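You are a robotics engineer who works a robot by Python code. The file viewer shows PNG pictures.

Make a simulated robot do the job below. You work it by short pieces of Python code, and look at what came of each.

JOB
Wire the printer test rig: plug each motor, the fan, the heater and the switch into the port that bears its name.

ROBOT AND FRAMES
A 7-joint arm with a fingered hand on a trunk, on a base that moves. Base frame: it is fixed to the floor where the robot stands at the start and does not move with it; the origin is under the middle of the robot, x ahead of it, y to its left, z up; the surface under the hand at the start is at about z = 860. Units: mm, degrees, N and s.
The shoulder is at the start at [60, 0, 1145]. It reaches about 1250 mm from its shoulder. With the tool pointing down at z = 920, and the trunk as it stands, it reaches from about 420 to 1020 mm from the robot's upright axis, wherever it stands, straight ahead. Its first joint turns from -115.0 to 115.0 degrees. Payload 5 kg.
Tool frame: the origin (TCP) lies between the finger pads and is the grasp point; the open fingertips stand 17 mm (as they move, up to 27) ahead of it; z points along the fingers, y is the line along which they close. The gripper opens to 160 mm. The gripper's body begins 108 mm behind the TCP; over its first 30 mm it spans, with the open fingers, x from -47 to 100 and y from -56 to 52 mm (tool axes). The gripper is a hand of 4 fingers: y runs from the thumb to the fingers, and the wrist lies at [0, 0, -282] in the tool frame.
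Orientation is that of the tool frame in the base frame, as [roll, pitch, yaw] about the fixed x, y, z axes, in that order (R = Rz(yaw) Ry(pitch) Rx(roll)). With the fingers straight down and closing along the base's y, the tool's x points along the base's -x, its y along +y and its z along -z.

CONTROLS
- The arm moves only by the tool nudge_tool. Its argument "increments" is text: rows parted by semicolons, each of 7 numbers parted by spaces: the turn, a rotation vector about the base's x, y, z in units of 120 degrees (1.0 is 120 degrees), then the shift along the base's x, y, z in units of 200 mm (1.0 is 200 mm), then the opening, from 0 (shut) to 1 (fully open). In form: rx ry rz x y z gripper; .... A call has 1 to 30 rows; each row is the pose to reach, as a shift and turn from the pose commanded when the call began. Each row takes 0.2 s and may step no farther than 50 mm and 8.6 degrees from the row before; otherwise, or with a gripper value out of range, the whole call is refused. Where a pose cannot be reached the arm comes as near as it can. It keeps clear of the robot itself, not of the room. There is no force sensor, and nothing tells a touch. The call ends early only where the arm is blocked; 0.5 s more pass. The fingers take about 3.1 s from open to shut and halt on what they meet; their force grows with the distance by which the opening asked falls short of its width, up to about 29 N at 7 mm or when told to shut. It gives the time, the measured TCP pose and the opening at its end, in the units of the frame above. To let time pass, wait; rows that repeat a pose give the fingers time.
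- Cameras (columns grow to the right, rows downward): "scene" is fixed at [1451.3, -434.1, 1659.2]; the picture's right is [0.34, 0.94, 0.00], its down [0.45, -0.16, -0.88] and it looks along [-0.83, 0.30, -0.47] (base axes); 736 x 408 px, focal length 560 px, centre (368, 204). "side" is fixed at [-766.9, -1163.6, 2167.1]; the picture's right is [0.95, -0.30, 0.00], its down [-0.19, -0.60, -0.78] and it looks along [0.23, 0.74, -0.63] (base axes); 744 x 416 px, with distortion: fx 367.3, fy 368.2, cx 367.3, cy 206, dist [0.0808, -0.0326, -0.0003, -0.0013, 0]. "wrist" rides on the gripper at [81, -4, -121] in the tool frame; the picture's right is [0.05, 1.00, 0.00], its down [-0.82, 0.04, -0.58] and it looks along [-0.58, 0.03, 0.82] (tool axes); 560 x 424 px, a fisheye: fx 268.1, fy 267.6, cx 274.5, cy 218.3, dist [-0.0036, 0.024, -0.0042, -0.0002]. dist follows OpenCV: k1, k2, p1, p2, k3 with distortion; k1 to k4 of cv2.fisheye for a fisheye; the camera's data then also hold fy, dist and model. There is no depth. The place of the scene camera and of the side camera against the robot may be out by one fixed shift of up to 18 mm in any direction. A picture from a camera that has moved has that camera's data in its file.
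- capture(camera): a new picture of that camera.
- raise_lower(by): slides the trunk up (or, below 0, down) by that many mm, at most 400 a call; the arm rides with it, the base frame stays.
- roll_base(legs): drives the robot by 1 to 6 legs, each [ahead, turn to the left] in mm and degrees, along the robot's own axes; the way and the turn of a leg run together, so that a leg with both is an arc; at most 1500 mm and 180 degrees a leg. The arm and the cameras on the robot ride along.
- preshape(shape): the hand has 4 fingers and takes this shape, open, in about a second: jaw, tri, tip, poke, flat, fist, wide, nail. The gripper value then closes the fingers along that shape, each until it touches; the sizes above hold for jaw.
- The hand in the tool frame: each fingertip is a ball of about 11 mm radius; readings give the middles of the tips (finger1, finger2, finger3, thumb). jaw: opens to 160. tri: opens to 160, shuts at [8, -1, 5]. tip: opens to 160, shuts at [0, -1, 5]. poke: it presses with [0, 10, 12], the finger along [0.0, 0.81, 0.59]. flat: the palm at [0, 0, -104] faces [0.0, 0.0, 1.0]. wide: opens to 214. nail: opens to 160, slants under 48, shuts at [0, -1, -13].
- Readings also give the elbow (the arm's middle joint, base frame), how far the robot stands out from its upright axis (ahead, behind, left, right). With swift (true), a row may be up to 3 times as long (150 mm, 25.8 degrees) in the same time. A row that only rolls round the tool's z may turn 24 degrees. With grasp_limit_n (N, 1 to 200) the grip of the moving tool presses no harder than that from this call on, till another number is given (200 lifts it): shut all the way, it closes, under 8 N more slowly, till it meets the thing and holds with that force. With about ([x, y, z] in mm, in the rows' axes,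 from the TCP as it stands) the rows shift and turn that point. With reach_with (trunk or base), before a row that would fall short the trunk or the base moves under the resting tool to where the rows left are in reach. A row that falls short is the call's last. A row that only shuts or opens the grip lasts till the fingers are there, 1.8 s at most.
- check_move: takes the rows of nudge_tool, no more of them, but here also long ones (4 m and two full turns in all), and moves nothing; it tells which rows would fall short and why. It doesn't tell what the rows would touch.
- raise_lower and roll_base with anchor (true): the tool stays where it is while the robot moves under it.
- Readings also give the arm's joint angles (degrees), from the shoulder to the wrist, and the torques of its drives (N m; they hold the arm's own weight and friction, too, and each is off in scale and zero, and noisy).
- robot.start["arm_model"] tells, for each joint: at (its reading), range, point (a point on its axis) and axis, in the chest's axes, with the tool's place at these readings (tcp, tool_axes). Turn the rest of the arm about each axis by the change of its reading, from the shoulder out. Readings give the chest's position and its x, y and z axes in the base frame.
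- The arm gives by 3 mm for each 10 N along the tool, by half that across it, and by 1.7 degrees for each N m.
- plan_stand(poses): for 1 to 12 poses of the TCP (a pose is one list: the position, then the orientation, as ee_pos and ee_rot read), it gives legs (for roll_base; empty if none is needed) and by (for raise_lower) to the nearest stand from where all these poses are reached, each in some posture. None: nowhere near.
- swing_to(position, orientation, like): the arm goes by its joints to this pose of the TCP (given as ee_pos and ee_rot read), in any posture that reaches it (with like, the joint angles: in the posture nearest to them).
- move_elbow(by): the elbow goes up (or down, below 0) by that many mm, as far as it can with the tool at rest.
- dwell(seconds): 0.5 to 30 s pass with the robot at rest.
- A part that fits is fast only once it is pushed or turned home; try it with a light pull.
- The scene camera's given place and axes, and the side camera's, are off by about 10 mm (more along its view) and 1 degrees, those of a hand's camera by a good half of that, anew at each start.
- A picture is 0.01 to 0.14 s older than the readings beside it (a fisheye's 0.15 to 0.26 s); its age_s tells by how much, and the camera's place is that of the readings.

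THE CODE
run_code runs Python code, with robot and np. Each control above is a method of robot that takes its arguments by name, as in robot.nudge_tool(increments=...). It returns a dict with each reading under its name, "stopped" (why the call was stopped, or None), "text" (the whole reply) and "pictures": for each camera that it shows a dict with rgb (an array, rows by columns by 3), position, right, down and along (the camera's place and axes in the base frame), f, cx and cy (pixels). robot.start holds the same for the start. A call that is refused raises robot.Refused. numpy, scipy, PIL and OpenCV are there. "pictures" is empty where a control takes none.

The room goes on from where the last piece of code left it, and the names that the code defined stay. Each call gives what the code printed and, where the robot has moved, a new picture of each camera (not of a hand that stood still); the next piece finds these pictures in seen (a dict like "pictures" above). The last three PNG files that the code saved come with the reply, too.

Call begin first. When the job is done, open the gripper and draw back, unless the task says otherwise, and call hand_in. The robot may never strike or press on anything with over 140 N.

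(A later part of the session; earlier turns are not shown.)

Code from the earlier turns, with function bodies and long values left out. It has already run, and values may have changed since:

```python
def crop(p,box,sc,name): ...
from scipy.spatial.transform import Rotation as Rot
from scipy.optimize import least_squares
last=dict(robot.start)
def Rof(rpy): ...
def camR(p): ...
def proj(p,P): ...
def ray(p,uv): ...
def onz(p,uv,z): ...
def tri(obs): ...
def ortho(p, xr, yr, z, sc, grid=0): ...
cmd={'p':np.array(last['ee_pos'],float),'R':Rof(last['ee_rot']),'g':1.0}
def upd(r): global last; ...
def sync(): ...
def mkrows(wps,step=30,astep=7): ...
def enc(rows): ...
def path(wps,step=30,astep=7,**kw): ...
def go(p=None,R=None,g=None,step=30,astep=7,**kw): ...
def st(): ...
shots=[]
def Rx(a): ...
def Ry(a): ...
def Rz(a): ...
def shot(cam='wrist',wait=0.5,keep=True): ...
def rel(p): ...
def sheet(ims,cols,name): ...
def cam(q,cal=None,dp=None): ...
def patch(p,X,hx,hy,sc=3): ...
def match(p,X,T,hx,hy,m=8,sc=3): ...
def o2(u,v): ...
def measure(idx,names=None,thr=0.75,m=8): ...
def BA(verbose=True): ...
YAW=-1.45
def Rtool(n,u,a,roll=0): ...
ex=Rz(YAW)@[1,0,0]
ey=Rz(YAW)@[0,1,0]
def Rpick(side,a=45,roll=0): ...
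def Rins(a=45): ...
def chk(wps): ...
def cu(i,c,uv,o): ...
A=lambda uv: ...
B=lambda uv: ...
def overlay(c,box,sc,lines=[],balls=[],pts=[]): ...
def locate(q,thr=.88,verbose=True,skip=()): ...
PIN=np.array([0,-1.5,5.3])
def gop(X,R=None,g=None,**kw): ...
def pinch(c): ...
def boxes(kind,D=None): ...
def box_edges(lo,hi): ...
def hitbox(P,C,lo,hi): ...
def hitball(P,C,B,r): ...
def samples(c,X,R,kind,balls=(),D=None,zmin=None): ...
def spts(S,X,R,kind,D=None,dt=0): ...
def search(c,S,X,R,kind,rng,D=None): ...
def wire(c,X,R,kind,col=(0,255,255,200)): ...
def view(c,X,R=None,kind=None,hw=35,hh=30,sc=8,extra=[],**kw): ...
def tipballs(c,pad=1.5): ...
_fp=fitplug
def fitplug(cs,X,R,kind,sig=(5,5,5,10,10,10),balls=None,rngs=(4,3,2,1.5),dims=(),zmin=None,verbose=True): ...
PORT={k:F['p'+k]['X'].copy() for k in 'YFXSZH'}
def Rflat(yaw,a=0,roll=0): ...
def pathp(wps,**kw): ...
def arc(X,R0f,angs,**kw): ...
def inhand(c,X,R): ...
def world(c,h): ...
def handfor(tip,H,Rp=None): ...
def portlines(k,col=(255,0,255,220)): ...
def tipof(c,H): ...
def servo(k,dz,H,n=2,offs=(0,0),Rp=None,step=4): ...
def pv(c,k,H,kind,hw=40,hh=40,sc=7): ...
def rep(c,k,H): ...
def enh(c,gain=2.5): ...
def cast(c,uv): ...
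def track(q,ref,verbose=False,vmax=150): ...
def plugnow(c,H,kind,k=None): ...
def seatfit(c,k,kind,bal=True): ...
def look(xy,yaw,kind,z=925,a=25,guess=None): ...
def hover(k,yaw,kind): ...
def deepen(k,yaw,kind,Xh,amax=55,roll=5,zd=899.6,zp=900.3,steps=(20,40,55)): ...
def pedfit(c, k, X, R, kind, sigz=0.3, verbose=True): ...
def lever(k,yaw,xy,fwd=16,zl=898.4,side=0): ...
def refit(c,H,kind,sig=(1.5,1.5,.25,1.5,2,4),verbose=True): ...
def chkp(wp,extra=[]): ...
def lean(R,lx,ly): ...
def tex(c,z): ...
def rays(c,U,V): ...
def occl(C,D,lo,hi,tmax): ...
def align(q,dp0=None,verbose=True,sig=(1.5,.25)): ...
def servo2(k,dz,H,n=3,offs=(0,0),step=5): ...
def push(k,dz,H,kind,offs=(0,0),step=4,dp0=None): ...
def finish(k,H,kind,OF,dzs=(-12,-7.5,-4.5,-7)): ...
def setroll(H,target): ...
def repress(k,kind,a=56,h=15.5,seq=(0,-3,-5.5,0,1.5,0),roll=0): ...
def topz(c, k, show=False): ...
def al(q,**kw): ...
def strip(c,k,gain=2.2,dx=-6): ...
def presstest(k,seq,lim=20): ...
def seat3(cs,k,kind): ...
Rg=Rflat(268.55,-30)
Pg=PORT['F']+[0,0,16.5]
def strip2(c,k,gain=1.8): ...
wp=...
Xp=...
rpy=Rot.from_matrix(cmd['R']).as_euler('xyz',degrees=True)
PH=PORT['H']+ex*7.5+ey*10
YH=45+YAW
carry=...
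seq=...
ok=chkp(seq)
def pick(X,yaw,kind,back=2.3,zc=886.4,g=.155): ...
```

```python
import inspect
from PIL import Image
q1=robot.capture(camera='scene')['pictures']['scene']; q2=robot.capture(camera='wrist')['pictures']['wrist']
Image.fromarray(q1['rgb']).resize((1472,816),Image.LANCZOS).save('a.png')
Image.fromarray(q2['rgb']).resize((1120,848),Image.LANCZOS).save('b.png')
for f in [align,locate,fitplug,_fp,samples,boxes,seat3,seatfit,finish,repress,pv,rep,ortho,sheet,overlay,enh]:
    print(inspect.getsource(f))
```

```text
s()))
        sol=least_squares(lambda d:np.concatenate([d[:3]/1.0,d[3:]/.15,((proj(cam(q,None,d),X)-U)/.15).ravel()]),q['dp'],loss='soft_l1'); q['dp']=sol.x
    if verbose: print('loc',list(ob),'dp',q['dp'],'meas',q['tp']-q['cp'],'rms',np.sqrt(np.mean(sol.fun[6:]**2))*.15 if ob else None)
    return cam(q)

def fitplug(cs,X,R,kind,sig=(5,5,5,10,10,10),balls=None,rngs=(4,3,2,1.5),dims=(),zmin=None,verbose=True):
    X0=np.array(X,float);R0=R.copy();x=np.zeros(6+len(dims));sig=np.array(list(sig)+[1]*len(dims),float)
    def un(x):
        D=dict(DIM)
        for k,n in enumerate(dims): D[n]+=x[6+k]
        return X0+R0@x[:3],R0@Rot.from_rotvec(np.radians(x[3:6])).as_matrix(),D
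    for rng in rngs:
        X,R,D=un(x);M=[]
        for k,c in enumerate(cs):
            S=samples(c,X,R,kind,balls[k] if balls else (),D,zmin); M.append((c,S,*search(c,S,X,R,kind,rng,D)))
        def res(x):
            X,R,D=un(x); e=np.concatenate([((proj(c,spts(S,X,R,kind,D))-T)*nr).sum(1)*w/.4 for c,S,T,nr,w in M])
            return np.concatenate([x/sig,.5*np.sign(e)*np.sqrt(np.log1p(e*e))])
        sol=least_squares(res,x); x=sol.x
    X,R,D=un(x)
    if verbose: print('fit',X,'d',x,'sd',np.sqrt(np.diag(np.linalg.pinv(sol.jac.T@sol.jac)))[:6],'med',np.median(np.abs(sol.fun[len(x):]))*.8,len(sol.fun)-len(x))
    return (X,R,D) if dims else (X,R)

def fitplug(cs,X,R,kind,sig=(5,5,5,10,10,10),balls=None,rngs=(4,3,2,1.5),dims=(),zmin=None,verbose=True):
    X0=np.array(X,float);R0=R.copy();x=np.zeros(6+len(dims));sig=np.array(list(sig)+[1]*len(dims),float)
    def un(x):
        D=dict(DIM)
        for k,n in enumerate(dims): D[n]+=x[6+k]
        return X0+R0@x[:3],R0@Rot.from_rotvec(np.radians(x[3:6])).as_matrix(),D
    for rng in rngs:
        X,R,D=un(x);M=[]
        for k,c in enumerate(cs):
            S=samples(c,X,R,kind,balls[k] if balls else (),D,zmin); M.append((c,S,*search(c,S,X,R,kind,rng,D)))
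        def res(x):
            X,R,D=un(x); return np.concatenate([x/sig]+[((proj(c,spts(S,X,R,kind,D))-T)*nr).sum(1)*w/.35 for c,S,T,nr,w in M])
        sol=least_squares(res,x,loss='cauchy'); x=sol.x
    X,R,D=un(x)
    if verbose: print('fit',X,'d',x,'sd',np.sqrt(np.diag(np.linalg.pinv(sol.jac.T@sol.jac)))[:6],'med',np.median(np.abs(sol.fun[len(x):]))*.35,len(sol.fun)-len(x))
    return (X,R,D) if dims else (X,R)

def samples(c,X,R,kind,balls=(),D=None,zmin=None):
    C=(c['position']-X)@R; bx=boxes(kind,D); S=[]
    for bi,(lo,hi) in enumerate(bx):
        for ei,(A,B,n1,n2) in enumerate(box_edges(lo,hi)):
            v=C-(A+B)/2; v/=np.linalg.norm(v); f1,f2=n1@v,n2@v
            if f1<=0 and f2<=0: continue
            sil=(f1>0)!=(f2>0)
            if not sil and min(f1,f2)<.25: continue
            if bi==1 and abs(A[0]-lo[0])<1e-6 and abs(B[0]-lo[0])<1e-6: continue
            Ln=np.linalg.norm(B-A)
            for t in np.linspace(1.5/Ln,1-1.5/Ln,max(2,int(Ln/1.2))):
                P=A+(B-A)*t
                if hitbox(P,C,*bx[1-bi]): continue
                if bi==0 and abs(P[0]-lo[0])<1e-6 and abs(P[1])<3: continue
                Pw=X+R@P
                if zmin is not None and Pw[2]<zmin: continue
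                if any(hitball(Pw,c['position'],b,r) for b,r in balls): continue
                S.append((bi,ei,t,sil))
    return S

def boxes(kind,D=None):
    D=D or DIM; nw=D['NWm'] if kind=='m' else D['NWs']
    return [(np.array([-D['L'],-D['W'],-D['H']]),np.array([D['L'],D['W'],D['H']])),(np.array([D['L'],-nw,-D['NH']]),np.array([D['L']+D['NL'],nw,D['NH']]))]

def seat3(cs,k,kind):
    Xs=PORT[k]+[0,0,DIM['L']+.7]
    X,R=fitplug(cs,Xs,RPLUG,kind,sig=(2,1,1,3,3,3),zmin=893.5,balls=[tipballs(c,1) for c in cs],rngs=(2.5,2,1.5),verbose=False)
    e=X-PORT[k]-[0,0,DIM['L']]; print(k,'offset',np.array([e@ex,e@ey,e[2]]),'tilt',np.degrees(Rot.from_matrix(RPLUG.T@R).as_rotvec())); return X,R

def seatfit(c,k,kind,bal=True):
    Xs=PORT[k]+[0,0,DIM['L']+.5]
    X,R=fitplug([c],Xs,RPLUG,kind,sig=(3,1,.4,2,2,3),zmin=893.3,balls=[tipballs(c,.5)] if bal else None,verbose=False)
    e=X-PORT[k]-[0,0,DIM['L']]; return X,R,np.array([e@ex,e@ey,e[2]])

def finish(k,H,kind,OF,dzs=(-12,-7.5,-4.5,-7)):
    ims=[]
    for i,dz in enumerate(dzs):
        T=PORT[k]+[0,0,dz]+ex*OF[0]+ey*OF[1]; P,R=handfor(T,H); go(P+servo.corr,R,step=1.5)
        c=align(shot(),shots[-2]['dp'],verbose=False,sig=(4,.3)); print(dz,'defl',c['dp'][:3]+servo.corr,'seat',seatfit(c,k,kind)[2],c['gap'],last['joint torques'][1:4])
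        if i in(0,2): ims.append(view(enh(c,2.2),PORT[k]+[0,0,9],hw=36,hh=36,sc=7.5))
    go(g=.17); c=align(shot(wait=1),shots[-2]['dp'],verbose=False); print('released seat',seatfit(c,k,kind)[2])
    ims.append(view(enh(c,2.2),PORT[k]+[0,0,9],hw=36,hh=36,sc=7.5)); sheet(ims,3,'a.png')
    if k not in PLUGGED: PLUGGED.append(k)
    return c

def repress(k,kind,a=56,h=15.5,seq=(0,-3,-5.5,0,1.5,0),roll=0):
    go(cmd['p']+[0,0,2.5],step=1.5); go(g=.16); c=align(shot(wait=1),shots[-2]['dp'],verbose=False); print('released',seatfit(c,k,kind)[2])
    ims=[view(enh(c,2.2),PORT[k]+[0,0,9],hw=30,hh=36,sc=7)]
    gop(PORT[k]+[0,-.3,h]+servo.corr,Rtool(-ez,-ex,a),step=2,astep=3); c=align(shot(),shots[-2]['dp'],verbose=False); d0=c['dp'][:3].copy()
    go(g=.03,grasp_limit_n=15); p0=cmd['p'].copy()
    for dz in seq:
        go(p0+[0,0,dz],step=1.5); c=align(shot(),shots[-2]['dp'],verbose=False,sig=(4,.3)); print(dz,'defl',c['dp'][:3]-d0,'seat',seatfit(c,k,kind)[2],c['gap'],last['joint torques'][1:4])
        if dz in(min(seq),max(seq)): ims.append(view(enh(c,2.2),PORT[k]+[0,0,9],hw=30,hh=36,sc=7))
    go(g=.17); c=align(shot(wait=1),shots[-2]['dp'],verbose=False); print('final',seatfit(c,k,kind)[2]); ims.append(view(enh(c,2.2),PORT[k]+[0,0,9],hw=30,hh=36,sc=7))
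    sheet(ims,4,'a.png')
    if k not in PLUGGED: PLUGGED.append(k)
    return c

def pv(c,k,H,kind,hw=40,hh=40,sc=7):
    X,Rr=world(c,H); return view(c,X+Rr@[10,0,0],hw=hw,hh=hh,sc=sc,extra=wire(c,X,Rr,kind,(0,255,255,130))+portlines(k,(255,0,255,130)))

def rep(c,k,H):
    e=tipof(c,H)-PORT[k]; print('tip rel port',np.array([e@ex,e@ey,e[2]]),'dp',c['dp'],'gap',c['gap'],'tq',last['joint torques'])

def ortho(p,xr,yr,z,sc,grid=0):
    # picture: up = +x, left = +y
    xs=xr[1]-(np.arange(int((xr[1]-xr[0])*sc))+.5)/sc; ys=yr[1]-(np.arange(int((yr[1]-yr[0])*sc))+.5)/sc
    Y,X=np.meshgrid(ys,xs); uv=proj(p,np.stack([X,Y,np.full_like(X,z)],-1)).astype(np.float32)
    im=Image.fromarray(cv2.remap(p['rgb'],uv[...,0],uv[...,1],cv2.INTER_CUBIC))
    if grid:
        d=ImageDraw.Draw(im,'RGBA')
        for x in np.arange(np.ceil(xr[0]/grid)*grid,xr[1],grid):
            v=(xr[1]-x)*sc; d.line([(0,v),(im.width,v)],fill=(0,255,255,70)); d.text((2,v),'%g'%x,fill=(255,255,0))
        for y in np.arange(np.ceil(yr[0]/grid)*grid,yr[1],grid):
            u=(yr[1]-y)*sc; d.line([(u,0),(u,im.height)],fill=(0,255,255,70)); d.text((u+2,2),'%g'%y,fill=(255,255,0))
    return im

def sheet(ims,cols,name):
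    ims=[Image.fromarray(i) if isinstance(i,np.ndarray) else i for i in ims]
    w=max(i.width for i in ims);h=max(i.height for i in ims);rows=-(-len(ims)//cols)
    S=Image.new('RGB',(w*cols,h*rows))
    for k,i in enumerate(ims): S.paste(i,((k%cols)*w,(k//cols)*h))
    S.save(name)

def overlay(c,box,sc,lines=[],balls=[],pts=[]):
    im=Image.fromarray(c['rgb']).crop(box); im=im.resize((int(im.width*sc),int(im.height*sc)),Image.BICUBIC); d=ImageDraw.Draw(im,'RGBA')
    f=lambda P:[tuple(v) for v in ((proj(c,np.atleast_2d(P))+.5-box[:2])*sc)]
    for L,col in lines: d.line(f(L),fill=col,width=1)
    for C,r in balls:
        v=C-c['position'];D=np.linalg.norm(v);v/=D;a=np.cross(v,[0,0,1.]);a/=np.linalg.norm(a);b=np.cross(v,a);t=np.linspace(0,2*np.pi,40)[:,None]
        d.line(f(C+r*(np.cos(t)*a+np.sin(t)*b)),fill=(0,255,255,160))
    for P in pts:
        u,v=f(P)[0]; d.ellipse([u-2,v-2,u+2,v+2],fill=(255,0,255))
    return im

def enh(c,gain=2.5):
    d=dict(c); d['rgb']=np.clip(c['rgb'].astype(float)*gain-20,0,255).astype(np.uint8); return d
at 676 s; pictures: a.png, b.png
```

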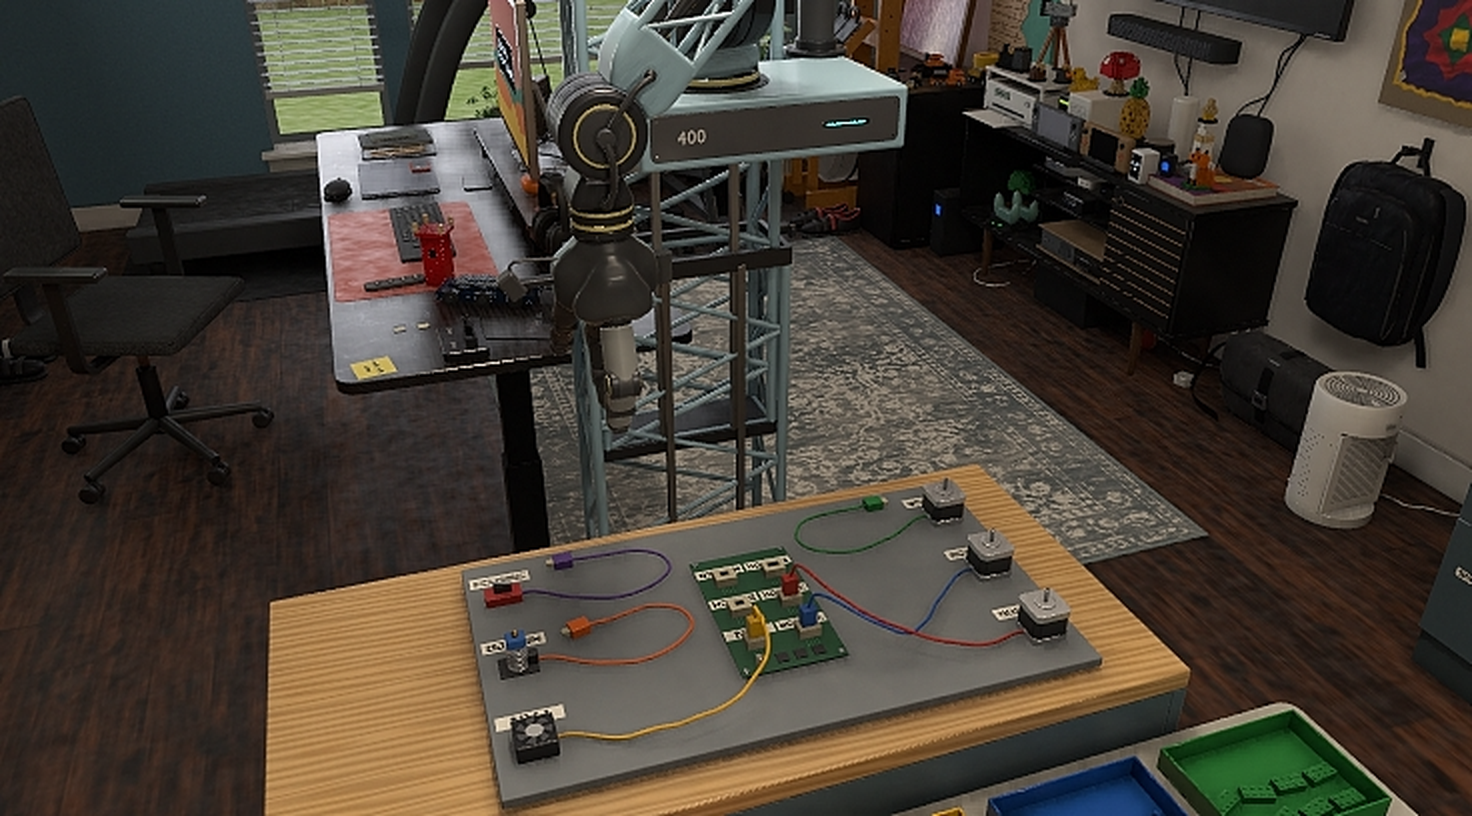

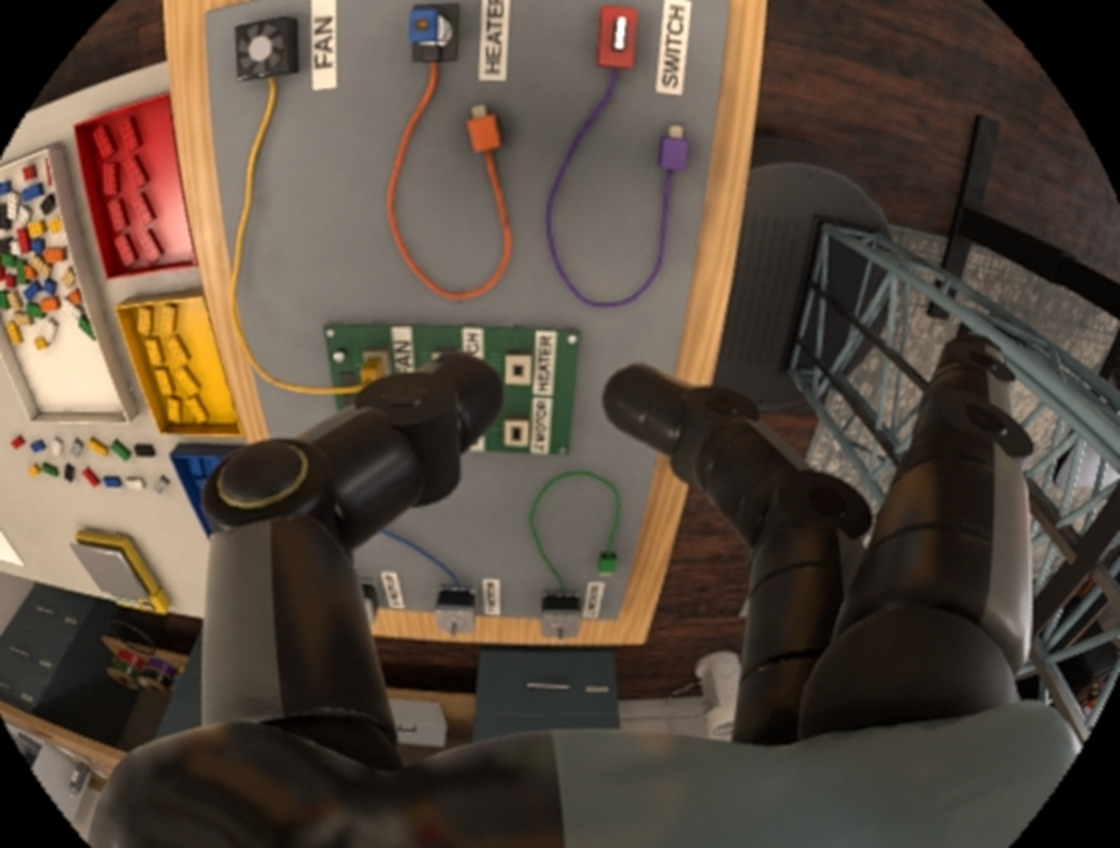

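```python
AM=robot.start['arm_model']; Q0=np.array(AM['at']); PT=np.array(AM['point']); AX=np.array(AM['axis']); AX/=np.linalg.norm(AX,axis=1)[:,None]; RNG=np.array(AM['range'])
def fk(q,chest):
    R=np.eye(3);t=np.zeros(3);pts=[]
    for i in range(7):
        pts.append(R@PT[i]+t+chest)
        Ri=Rot.from_rotvec(AX[i]*np.radians(q[i]-Q0[i])).as_matrix(); t=t+R@(PT[i]-Ri@PT[i]); R=R@Ri
    return R@np.array(AM['tcp'])+t+chest, R@np.array(AM['tool_axes']).T, np.array(pts)
ch=np.array(last['chest position']); qn=np.array(last['joint angles'])
print(fk(qn,ch)[:2],fk(qn,ch)[2][3],cmd['R'])
def ik(P,R,q0,q3,chest):
    def res(q):
        p,r,_=fk(q,chest); return np.r_[(p-P)/5,np.degrees(Rot.from_matrix(r@R.T).as_rotvec()),q[2]-q3]
    s=least_squares(res,q0); return s.x,s.cost
def trace(seq,q0,q3,chest,n=4):
    q=np.array(q0,float); P0,R0,_=fk(q,chest)
    for X,R in seq:
        P=np.array(X,float)-R@PIN; rv=Rot.from_matrix(R@R0.T).as_rotvec()
        for i in range(1,n+1):
            q,cst=ik(P0+(P-P0)*i/n,Rot.from_rotvec(rv*i/n).as_matrix()@R0,q,q3,chest)
        P0,R0=P,R; print(np.round(X),np.round(q),round(cst,2),np.round(fk(q,chest)[2][3]),'OUT' if ((q<RNG[:,0])|(q>RNG[:,1])).any() else '')
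for q3 in (-40,-55,-70):
    print(q3); trace(seq,qn,q3,ch)
print([ (np.round(s['cp']),np.round(s['q']),round(s['chest'][2])) for s in shots[::25]])
```

```text
(array([ 479.13, -238.47, 1121.01]), array([[-0.02, -1.  , -0.  ],
       [-1.  ,  0.02, -0.  ],
       [ 0.  ,  0.  , -1.  ]])) [ 455.8    75.97 1742.3 ] [[-0.02 -1.    0.  ]
 [-1.    0.02 -0.  ]
 [ 0.    0.   -1.  ]]
-40
[ 400 -292  930] [   2.   70.  -40.  128.  -74.  -39. -128.] 0.0 [ 539.  -46. 1583.] 
[ 400 -292  887] [   1.   77.  -40.  125.  -69.  -42. -128.] 0.0 [ 553.  -35. 1527.] 
[ 405 -240  938] [ -5.  70. -40. 132. -70. -40. -86.] 0.0 [ 539.   13. 1589.] 
[ 420 -190  938] [-13.  70. -40. 133. -68. -40. -31.] 0.0 [ 534.   78. 1586.] 
[ 435 -140  938] [-20.  70. -40. 134. -67. -41.  25.] 0.0 [ 520.  140. 1584.] 
[ 450 -105  938] [-25.  70. -40. 133. -68. -41.  76.] 0.0 [ 506.  180. 1586.] 
[ 470 -125  935] [-22.  70. -40. 130. -72. -39. 108.] 0.0 [ 514.  156. 1587.] 
[ 507. -118.  925.] [-23.  71. -40. 125. -76. -39. 127.] 0.0 [ 514.  164. 1578.] 
[ 507. -118.  900.] [-24.  74. -40. 123. -73. -40. 126.] 0.0 [ 519.  172. 1547.] 
[ 507. -118.  899.] [  -5.   99.  -40.  122.  -44. -113.   88.] 0.0 [ 549.   16. 1337.] 
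[ 510 -135  945] [ -3.  79. -40. 128. -60. -85.  93.] 0.0 [ 557.   -5. 1504.] 
[ 520 -150  950] [-18.  67. -40. 124. -83. -37.  72.] 0.0 [ 516.  124. 1610.] 
[ 540 -145  945] [-27.  72. -40. 132. -37. -41. -10.] 0.0 [ 503.  196. 1571.] 
[ 555 -129  935] [-27.  85. -40. 136. -19. -76. -43.] 0.0 [ 518.  203. 1459.] 
[ 555 -129  900] [-30.  91. -40. 132. -15. -77. -39.] 0.0 [ 507.  223. 1406.] 
-55
[ 400 -292  930] [ -12.   85.  -55.  128.  -71.  -60. -119.] 0.0 [ 556.   69. 1461.] 
[ 400 -292  887] [ -14.   93.  -55.  125.  -66.  -64. -117.] 0.0 [ 550.   87. 1393.] 
[ 405 -240  938] [-20.  85. -55. 132. -69. -61. -76.] 0.0 [ 542.  135. 1461.] 
[ 420 -190  938] [-28.  86. -55. 133. -67. -62. -20.] 0.0 [ 518.  202. 1453.] 
[ 435 -140  938] [-35.  87. -55. 134. -67. -63.  37.] 0.0 [ 487.  262. 1450.] 
[ 450 -105  938] [-40.  86. -55. 133. -67. -63.  88.] 0.0 [ 463.  298. 1453.] 
[ 470 -125  935] [-37.  85. -55. 130. -70. -61. 118.] 0.0 [ 482.  270. 1461.] 
[ 507. -118.  925.] [-37.  85. -55. 125. -72. -59. 134.] 0.0 [ 482.  271. 1460.] 
[ 507. -118.  900.] [-38.  90. -55. 123. -69. -61. 135.] 0.0 [ 476.  278. 1422.] 
[ 507. -118.  899.] [ -37.  132.  -55.  122.    8. -128.  140.] 0.0 [ 366.  188. 1095.] OUT
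[ 510 -135  945] [ -19.   98.  -55.  128.  -48. -107.  109.] 0.0 [ 535.  130. 1352.] 
[ 520 -150  950] [-31.  80. -55. 124. -78. -56.  77.] 0.0 [ 502.  228. 1504.] 
[ 540 -145  945] [-43.  88. -55. 132. -44. -57.  14.] 0.0 [ 452.  313. 1435.] 
[ 555 -129  935] [-51. 111. -55. 136. -12. -86.  -6.] 0.0 [ 378.  332. 1245.] 
[ 555 -129  900] [-60. 123. -55. 132.  -6. -86.   7.] 0.0 [ 293.  331. 1150.] 
-70
[ 400 -292  930] [ -25.  111.  -70.  128.  -62.  -88. -106.] 0.0 [ 496.  159. 1256.] 
[ 400 -292  887] [ -29.  121.  -70.  125.  -54.  -93. -100.] 0.0 [ 448.  168. 1177.] 
[ 405 -240  938] [-34. 113. -70. 132. -60. -92. -61.] 0.0 [ 458.  221. 1235.] 
[ 420 -190  938] [-43. 116. -70. 133. -58. -94.  -3.] 0.0 [ 411.  274. 1215.] 
[ 435 -140  938] [-51. 117. -70. 134. -57. -95.  54.] 0.0 [ 365.  318. 1205.] 
[ 450 -105  938] [-56. 116. -70. 133. -58. -94. 104.] 0.0 [ 341.  344. 1213.] 
[ 470 -125  935] [-50. 112. -70. 130. -61. -90. 132.] 0.0 [ 382.  328. 1244.] 
[ 507. -118.  925.] [-49. 109. -70. 125. -63. -86. 146.] 0.0 [ 395.  326. 1265.] 
[ 507. -118.  900.] [-51. 115. -70. 123. -59. -88. 149.] 0.0 [ 373.  322. 1222.] 
[ 507. -118.  899.] [ -44.  148.  -65.  119.   27. -126.  164.] 38.56 [ 264.  147. 1012.] OUT
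[ 510 -135  945] [ -61.  164.  -70.  128.   30. -121.  193.] 0.0 [155.  88. 961.] OUT
[ 520 -150  950] [-102.  200.  -70.  124.   24. -128.  176.] 0.0 [ 136. -173.  981.] OUT
[ 540 -145  945] [ -94.  176.  -70.  132.   -9. -111.   99.] 0.0 [ 98.  25. 946.] OUT
[ 555 -129  935] [-69. 143. -67. 134.  -6. -96.  33.] 18.19 [ 201.  257. 1038.] 
[ 555 -129  900] [-69. 143. -65. 131.  -5. -93.  33.] 35.41 [ 200.  255. 1036.] 
[(array([ 618.,  -96., 1021.]), array([ 26.,  21.,  20., 115., -10.,  45., -91.]), 1145), (array([ 628., -294.,  893.]), array([-32.,  96., -57., 103., -90., -30., -66.]), 1449), (array([ 612., -129.,  899.]), array([-24.,  79., -44., 109., -86., -43.,  99.]), 1455), (array([ 609., -135.,  903.]), array([ 11.,  87., -31.,  87., -97., -87.,  86.]), 1460), (array([ 607., -130.,  915.]), array([-38.,  95., -51., 126., -26., -70., -20.]), 1457), (array([609., -72., 906.]), array([ -9.,  76., -17., 128., -10., -67., -69.]), 1457), (array([554., -71., 919.]), array([ 16.,  70.,   2., 134., -11., -59., -97.]), 1457), (array([554., -69., 914.]), array([ 13.,  69.,   2., 134.,  -6., -57., -97.]), 1452), (array([613., -75., 914.]), array([ 33.,  70.,  11., 102.,  41.,  32., -66.]), 1454)]
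at 676 s; pictures: none, as the robot has not moved
```

```python
for q3 in (-25,-33):
    print(q3); trace(seq,qn,q3,ch)
gop([410,-285,990],Rflat(269.6)); print(last['joint angles'],last['elbow'],last['chest position'])
gop([400,-292,940],Rflat(269.6),step=20); print(last['joint angles'],last['elbow'],last['chest position'])
chkp(seq)
```

```text
-25
[ 400 -292  930] [  17.   62.  -25.  128.  -73.  -23. -137.] 0.0 [ 494. -148. 1646.] 
[ 400 -292  887] [  16.   68.  -25.  125.  -67.  -25. -140.] 0.0 [ 513. -147. 1599.] 
[ 405 -240  938] [ 10.  61. -25. 132. -66. -24. -98.] 0.0 [ 504.  -97. 1654.] 
[ 420 -190  938] [  3.  61. -25. 133. -63. -25. -44.] 0.0 [ 514.  -38. 1652.] 
[ 435 -140  938] [ -5.  61. -25. 134. -62. -25.  12.] 0.0 [ 515.   22. 1652.] 
[ 450 -105  938] [-10.  61. -25. 133. -63. -25.  63.] 0.0 [ 512.   62. 1652.] 
[ 470 -125  935] [ -7.  61. -25. 130. -69. -23.  97.] 0.0 [ 514.   42. 1651.] 
[ 507. -118.  925.] [ -9.  62. -25. 125. -77. -23. 119.] 0.0 [ 518.   54. 1641.] 
[ 507. -118.  900.] [ -9.  66. -25. 123. -73. -24. 117.] 0.0 [ 528.   59. 1614.] 
[ 507. -118.  899.] [ 15.  86. -25. 122. -60. -92.  72.] 0.0 [ 538. -149. 1445.] 
[ 510 -135  945] [ 13.  70. -25. 128. -66. -67.  84.] 0.0 [ 523. -129. 1583.] 
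[ 520 -150  950] [ -5.  59. -25. 124. -88. -21.  70.] 0.0 [ 508.   22. 1667.] 
[ 540 -145  945] [-12.  63. -25. 132. -22. -32. -37.] 0.0 [ 515.   77. 1640.] 
[ 555 -129  935] [ -8.  73. -25. 136. -19. -68. -66.] 0.0 [ 546.   52. 1556.] 
[ 555 -129  900] [ -9.  78. -25. 132. -17. -69. -64.] 0.0 [ 552.   64. 1512.] 
-33
[ 400 -292  930] [   9.   66.  -33.  128.  -74.  -31. -131.] 0.0 [ 520.  -95. 1618.] 
[ 400 -292  887] [   8.   72.  -33.  125.  -69.  -34. -133.] 0.0 [ 537.  -89. 1566.] 
[ 405 -240  938] [  2.  65. -33. 132. -69. -32. -91.] 0.0 [ 525.  -40. 1625.] 
[ 420 -190  938] [ -5.  65. -33. 133. -67. -32. -37.] 0.0 [ 527.   22. 1623.] 
[ 435 -140  938] [-13.  65. -33. 134. -66. -33.  20.] 0.0 [ 521.   83. 1622.] 
[ 450 -105  938] [-18.  65. -33. 133. -67. -33.  71.] 0.0 [ 512.  124. 1623.] 
[ 470 -125  935] [-15.  65. -33. 130. -71. -31. 103.] 0.0 [ 517.  102. 1623.] 
[ 507. -118.  925.] [-16.  66. -33. 125. -77. -31. 123.] 0.0 [ 518.  112. 1613.] 
[ 507. -118.  900.] [-17.  70. -33. 123. -74. -32. 122.] 0.0 [ 526.  118. 1584.] 
[ 507. -118.  899.] [   5.   91.  -33.  122.  -53. -103.   79.] 0.0 [ 554.  -65. 1397.] 
[ 510 -135  945] [  5.  74. -33. 128. -63. -76.  89.] 0.0 [ 545.  -65. 1548.] 
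[ 520 -150  950] [-12.  63. -33. 124. -86. -29.  71.] 0.0 [ 514.   75. 1641.] 
[ 540 -145  945] [-20.  67. -33. 132. -30. -36. -22.] 0.0 [ 512.  140. 1610.] 
[ 555 -129  935] [-18.  78. -33. 136. -19. -72. -55.] 0.0 [ 539.  131. 1513.] 
[ 555 -129  900] [-20.  83. -33. 132. -17. -73. -52.] 0.0 [ 538.  148. 1466.] 
[-0.4, 62.9, -42.7, 130.7, -82.6, -37.3, -121.2] [518.1, -26.7, 1647.4] [0.5, 0.3, 1444.4]
[2.2, 68.8, -40.0, 128.4, -75.4, -38.1, -127.0] [534.4, -48.2, 1596.2] [0.1, 0.7, 1444.5]
would fall short: row 6, 7, 8, 9, 10, 11, 12 (row 6: the arm would meet the robot's body; short by 11.0 mm and 92.0 degrees; another posture of the arm reaches the last pose; with reach_with the robot looks for a place from which the rows are in reach)
at 679 s; pictures: scene, wrist, side
```

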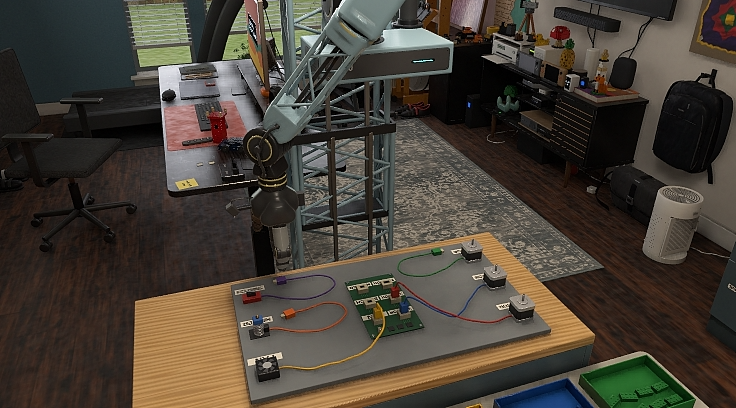

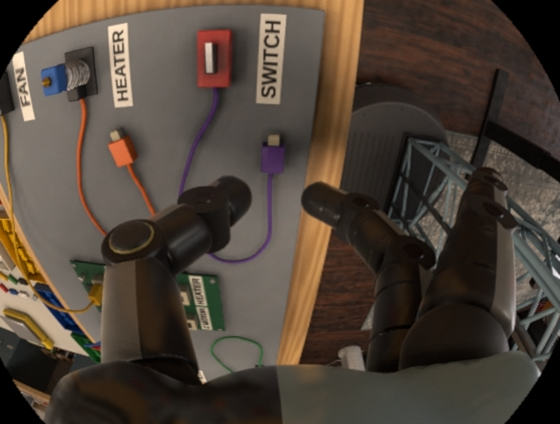

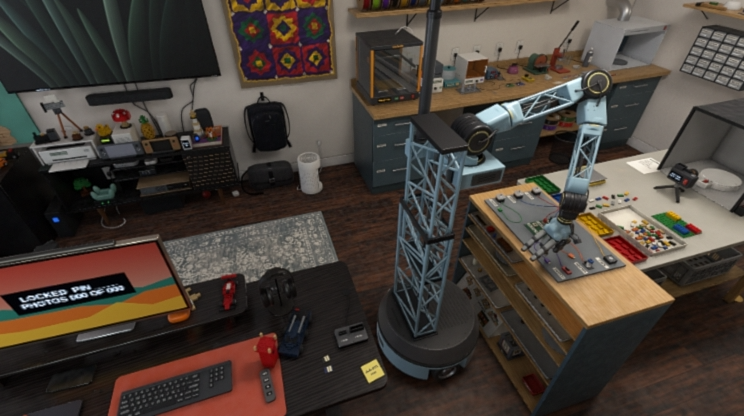

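```python
print(PH,YH)
def carrypath(x1,x2,x3,z=938):
    return [([400,-292,z],Rflat(269.6)),([x1,-255,z],Rflat(235)),([x2,-215,z],Rflat(190)),([x3,-180,z],Rflat(145)),([x3,-150,z],Rflat(100)),([x3+5,-130,z],Rflat(65)),([PH[0],PH[1],925],Rflat(YH)),([PH[0],PH[1],900],Rflat(YH))]
for xs in [(410,430,450),(430,460,480),(440,480,500),(450,500,520)]:
    print(xs); chkp(carrypath(*xs)+[([PH[0],PH[1],899],Rflat(YH,30)),([PH[0],PH[1],899],Rflat(YH,56,7))])
```

```text
[ 507.43 -118.24  892.87] 43.55
(410, 430, 450)
would fall short: row 6, 7, 8, 9, 10 (row 6: the arm would meet the robot's body; short by 4.0 mm and 73.0 degrees; another posture of the arm reaches the last pose; with reach_with the robot looks for a place from which the rows are in reach)
(430, 460, 480)
would fall short: row 6, 7, 8, 9, 10 (row 6: the arm would meet the robot's body; short by 4.0 mm and 70.0 degrees; another posture of the arm reaches the last pose; with reach_with the robot looks for a place from which the rows are in reach)
(440, 480, 500)
would fall short: row 6, 7, 8, 9, 10 (row 6: the arm would meet the robot's body; short by 4.0 mm and 67.0 degrees; another posture of the arm reaches the last pose; with reach_with the robot looks for a place from which the rows are in reach)
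(450, 500, 520)
would fall short: row 6, 7, 9, 10 (row 6: joint 5, 7 at its end (1 is at the shoulder); short by 0.0 mm and 14.0 degrees; another posture of the arm reaches the last pose; with reach_with the robot looks for a place from which the rows are in reach)
at 679 s; pictures: scene, wrist, side
```

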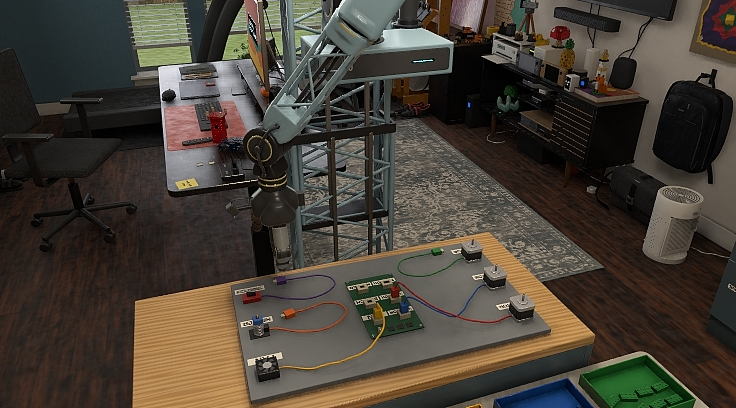

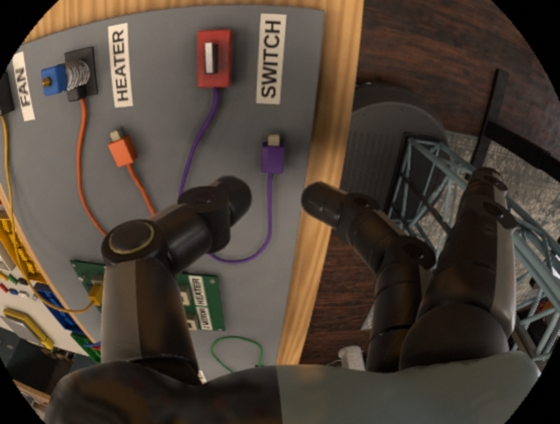

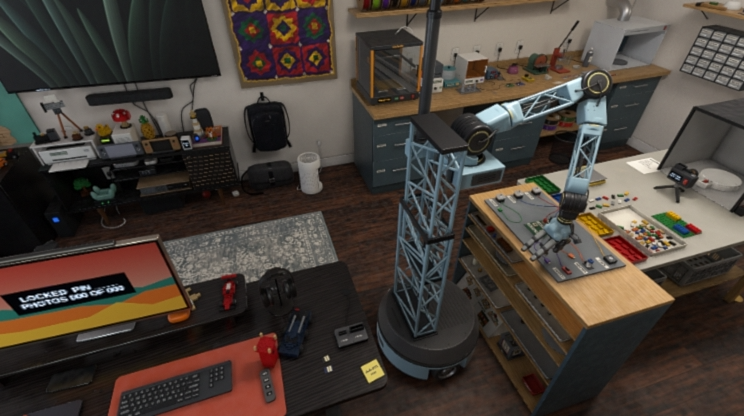

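```python
def qs(): return np.array(last['joint angles'])
def setq3(target,tol=3):
    # lower or raise the elbow so that joint 3 comes to the target
    q=qs(); ch=np.array(last['chest position'])
    if abs(q[2]-target)<tol: return
    P,R,pts=fk(q,ch); q2,_=ik(P,R,q,target,ch); by=fk(q2,ch)[2][3][2]-pts[3][2]
    r=upd(robot.move_elbow(by=float(by))); print('  elbow by',round(by),r['stopped'],qs(),np.array(r['ee_pos'])-cmd['p'])
gop([400,-292,1010],Rflat(269.6),step=20); print(qs())
for X,R in carrypath(415,440,465,z=1010)[1:4]:
    gop(X,R); print(X,qs(),last['elbow'],last['chest position'])
```

```text
[  -0.1   60.7  -44.6  132.1  -85.3  -37.7 -121.1]
[415, -255, 1010] [ -2.7  58.2 -41.4 133.7 -83.9 -34.2 -84.3] [505.3, -5.9, 1681.7] [0.7, -0.2, 1443.4]
[440, -215, 1010] [ -4.7  55.2 -36.6 133.6 -85.  -29.4 -33.7] [490.8, 6.9, 1701.0] [0.8, 0.0, 1443.5]
[465, -180, 1010] [ -6.5  53.5 -32.7 132.4 -88.  -25.8  18.5] [482.6, 27.1, 1710.9] [-0.1, 0.5, 1446.0]
at 685 s; pictures: scene, wrist, side
```

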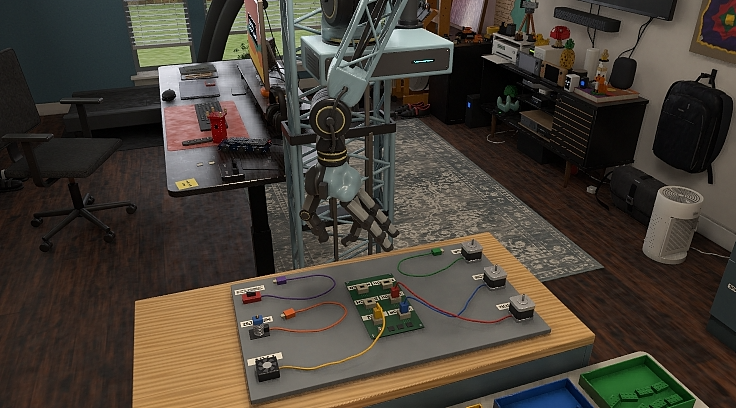

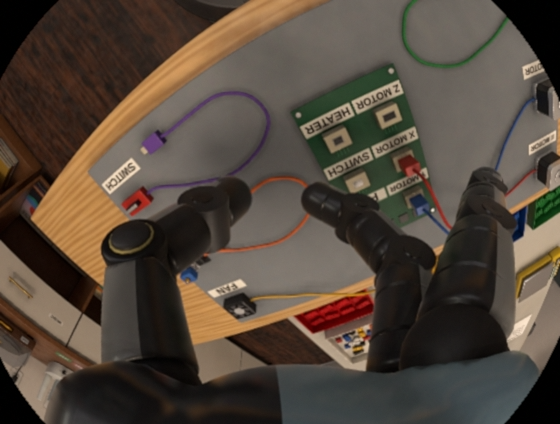

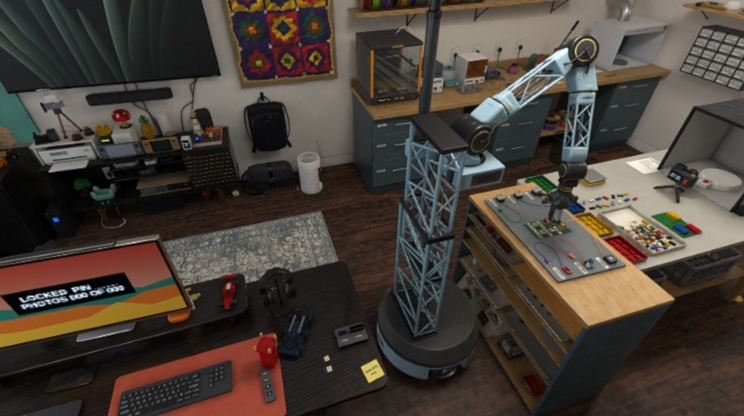

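```python
setq3(-42)
for X,R in [([465,-150,1010],Rflat(100)),([480,-130,1010],Rflat(65)),([PH[0],PH[1],1010],Rflat(YH))]:
    gop(X,R); print(X,qs(),last['elbow'],last['chest position']); setq3(-38)
chkp([([PH[0],PH[1],900],Rflat(YH)),([PH[0],PH[1],899],Rflat(YH,30)),([PH[0],PH[1],899],Rflat(YH,56,7))])
for X,R in [([PH[0],PH[1],1010],Rflat(YH,30)),([PH[0],PH[1],1010],Rflat(YH,56,7))]:
    gop(X,R); print(X,qs(),last['elbow'],last['chest position'])
```

```text
elbow by -36 None [-14.3  58.4 -41.6 132.4 -85.7 -34.6  19.3] [ 0.44  0.27 -1.2 ]
[465, -150, 1010] [-15.3  56.3 -38.2 133.8 -84.4 -30.9  65.3] [485.9, 90.5, 1697.7] [0.1, -1.0, 1444.9]
[480, -130, 1010] [-15.5  54.8 -35.5 132.7 -86.9 -28.4 104.6] [477.3, 91.2, 1702.4] [0.1, -0.9, 1444.5]
[np.float64(507.4285179441635), np.float64(-118.24388137112884), 1010] [-16.8  54.7 -34.9 129.8 -92.3 -27.8 133.8] [476.7, 100.5, 1704.0] [0.1, -1.0, 1444.5]
  elbow by -11 None [-19.1  56.2 -37.5 129.8 -90.9 -30.5 133.3] [-0.96  1.83  0.2 ]
every row is in reach
[np.float64(507.4285179441635), np.float64(-118.24388137112884), 1010] [ -0.3  59.7 -33.3 135.1 -67.4 -59.5  94.6] [509.6, -19.3, 1662.7] [0.4, -1.1, 1444.9]
[np.float64(507.4285179441635), np.float64(-118.24388137112884), 1010] [ 16.6  70.4 -26.5 132.8 -66.7 -87.   72.4] [520.4, -154.8, 1574.2] [-0.1, -0.7, 1444.0]
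at 695 s; pictures: scene, wrist, side
```

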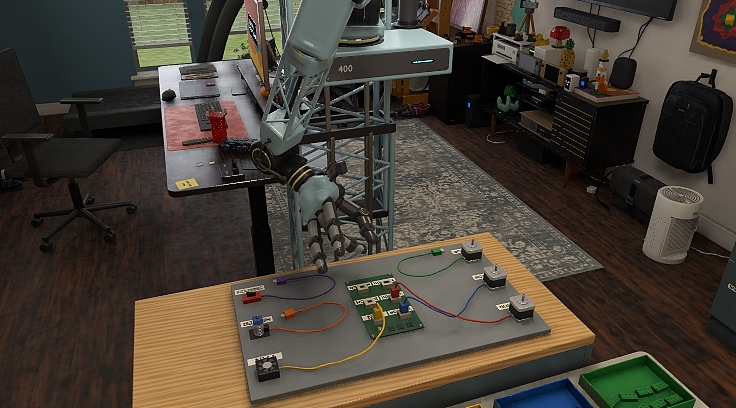

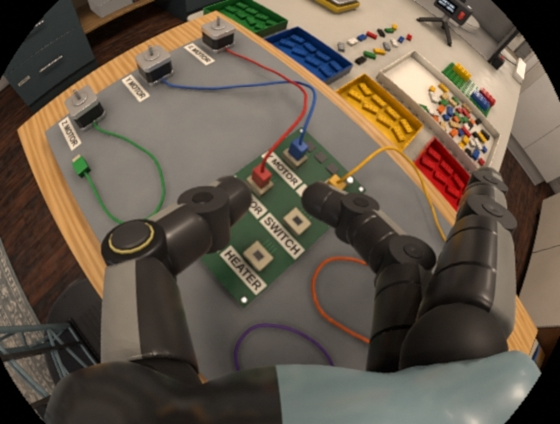

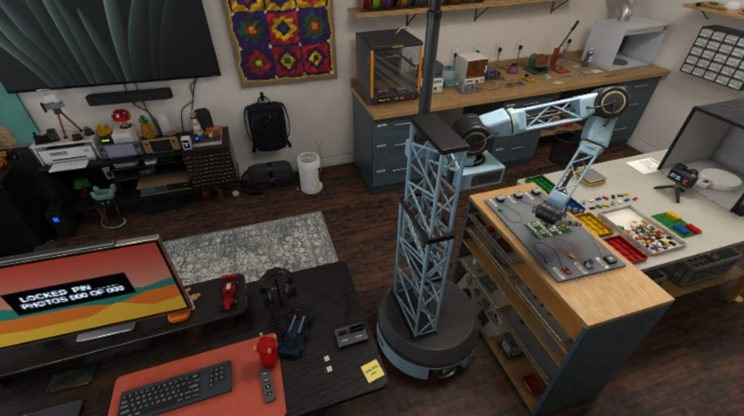

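```python
sw=[([505,-130,1010],Rflat(YH,45,5)),([505,-135,1010],lean(Rflat(75),-25,-20)),([515,-135,1010],lean(Rflat(110),-25,-10)),([530,-132,1010],lean(Rflat(145),-30,0)),([550,-129,1010],Rins(52))]
for X,R in sw:
    if not chkp([(X,R)]): break
    gop(X,R); print(X,qs(),last['elbow'])
chkp([([555,-129,935],Rins(52)),([555,-129,900],Rins(52))])
```

```text
every row is in reach
[505, -130, 1010] [ 10.8  65.9 -30.  134.7 -65.1 -77.3  79.1] [518.5, -109.2, 1615.2]
every row is in reach
[505, -135, 1010] [ -2.8  63.4 -38.6 135.4 -65.6 -67.2  57.8] [523.1, -4.1, 1635.8]
every row is in reach
[515, -135, 1010] [-15.9  67.1 -44.9 138.4 -53.7 -66.6  26.6] [523.0, 99.9, 1613.2]
every row is in reach
[530, -132, 1010] [-30.4  75.9 -50.  141.8 -36.5 -70.6  -2.8] [499.9, 221.5, 1537.6]
every row is in reach
[550, -129, 1010] [-38.3  87.8 -53.6 142.  -25.  -81.6 -27.8] [475.5, 281.5, 1439.2]
every row is in reach
at 703 s; pictures: scene, wrist, side
```

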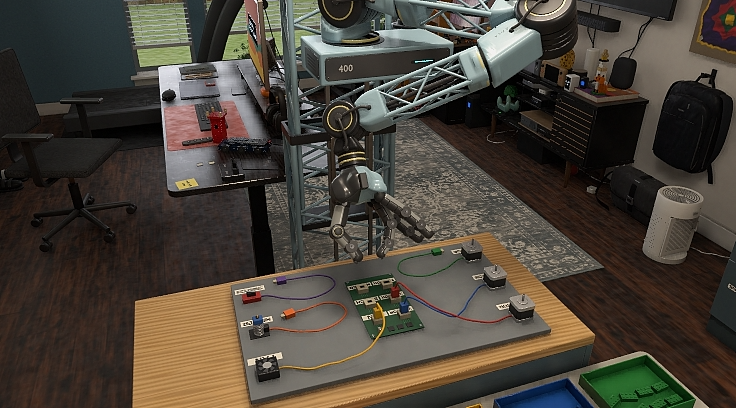

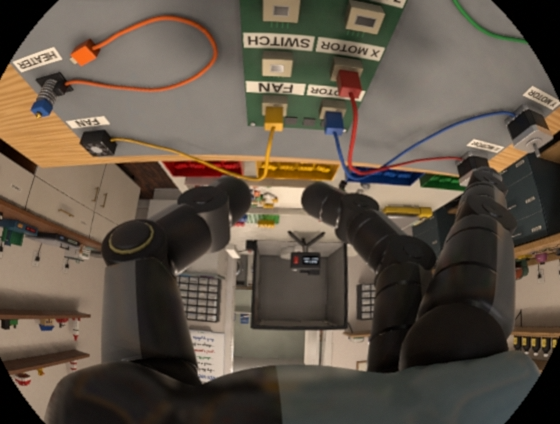

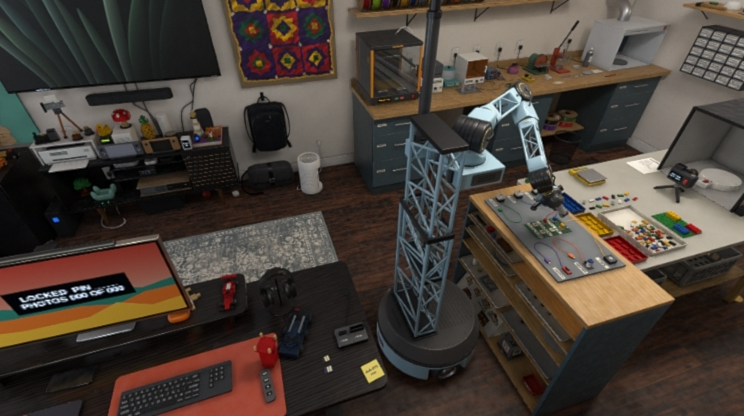

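```python
back=[sw[3],sw[2],([490,-140,1010],lean(Rflat(130),-8,0)),([465,-180,1010],Rflat(160)),([440,-215,1010],Rflat(200)),([415,-255,1010],Rflat(235)),([400,-292,1000],Rflat(269.6))]
for X,R in back:
    if not chkp([(X,R)]): break
    gop(X,R); print(X,qs(),last['elbow'])
else:
    setq3(-44)
    c,Xp,yp=look([399,-292.4],269.6,'s'); print(qs())
```

```text
every row is in reach
[530, -132, 1010] [-30.3  76.3 -49.6 141.4 -36.1 -70.4  -2.8] [501.7, 220.7, 1541.8]
every row is in reach
[515, -135, 1010] [-15.2  67.1 -43.9 138.3 -53.1 -66.3  25.6] [523.7, 92.8, 1611.2]
every row is in reach
[490, -140, 1010] [-27.6  67.  -50.1 135.8 -67.4 -48.7  28.2] [492.0, 186.0, 1620.5]
every row is in reach
[465, -180, 1010] [-26.3  71.4 -55.3 132.4 -80.7 -52.1   6.6] [505.7, 180.3, 1584.1]
every row is in reach
[440, -215, 1010] [-23.8  75.4 -58.7 133.2 -79.1 -57.4 -38.7] [524.6, 162.8, 1551.4]
every row is in reach
[415, -255, 1010] [-20.2  79.8 -62.  133.3 -78.  -62.9 -78.5] [535.4, 136.9, 1516.0]
every row is in reach
[400, -292, 1000] [ -16.6   86.   -64.   131.1  -75.5  -67.9 -116.2] [550.6, 105.4, 1470.0]
  elbow by 179 None [   0.1   63.4  -44.   131.2  -82.1  -38.8 -123.2] [ 0.4  -1.41  0.9 ]
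loc ['s2', 's4', 'lF', 'mH', 'mF', 'mS'] dp [-0.49  0.13  0.02  0.09  0.27 -0.02] meas [-0.02 -1.95  0.1 ] rms 0.07676177233532727
fit [ 398.97 -290.29  881.  ] d [-2.11 -0.05 -0.    0.02 -0.02  0.8 ] sd [0.3  0.14 0.1  0.3  0.3  0.88] med 0.09199674347642799 91
yaw -89.60125343953042
[ -21.5   83.2  -43.8  132.7  -38.1  -32.2 -134.6]
at 719 s; pictures: scene, wrist, side, a.png
```

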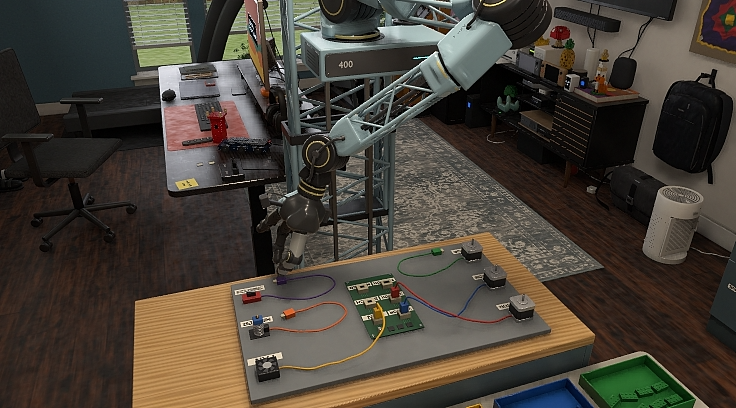

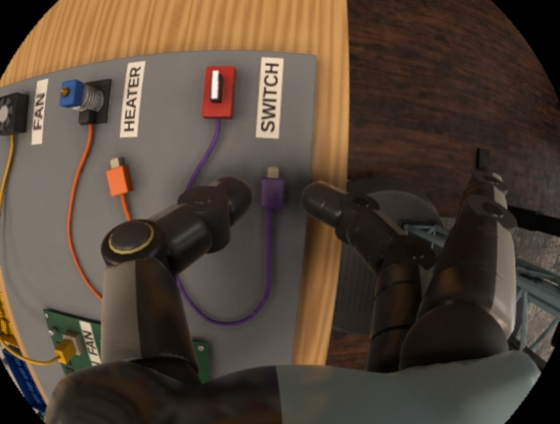

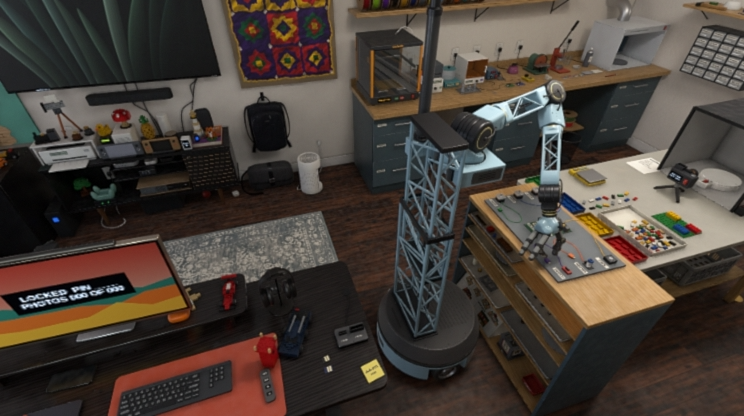

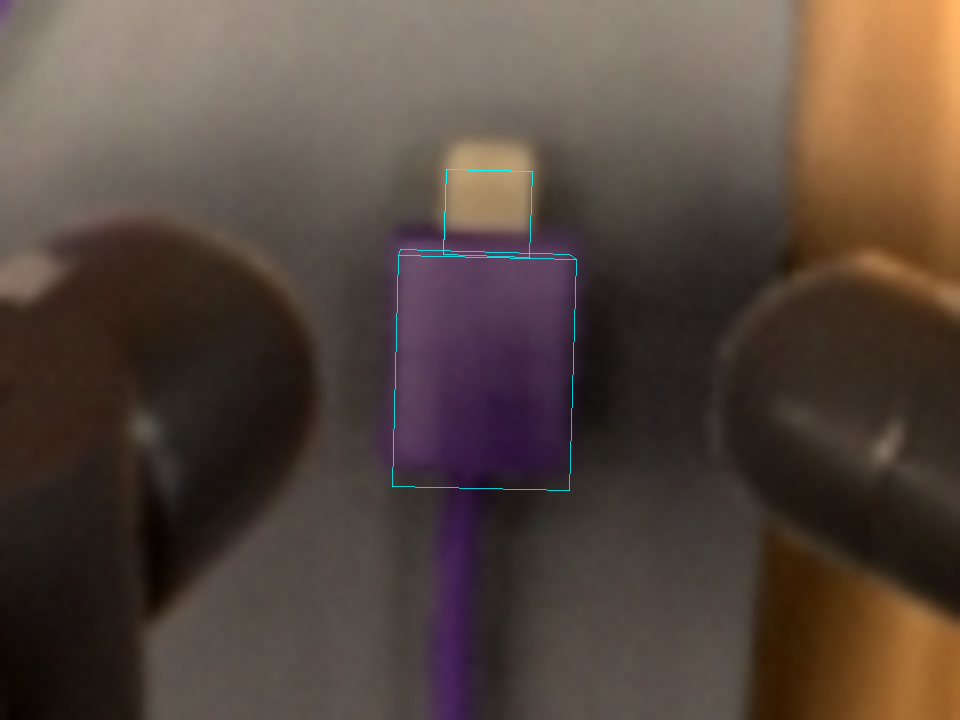

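```python
X,R=fitplug([c],[399,-292.6,881],Rz(269.6),'s',sig=(3,3,.1,.3,.3,10),rngs=(2,1.5,1.2),balls=[tipballs(c)])
Xp=X; yp=np.degrees(np.arctan2(R[1,0],R[0,0]))%360; print(Xp,yp)
view(enh(c,1.5),X,R,'s',hw=60,hh=45).save('a.png')
```

```text
fit [ 398.99 -292.65  881.  ] d [ 0.05 -0.01 -0.    0.02  0.    0.78] sd [0.19 0.13 0.1  0.3  0.3  0.77] med 0.09576450325305541 91
[ 398.99 -292.65  881.  ] 270.3828124100737
at 719 s; pictures: a.png
```

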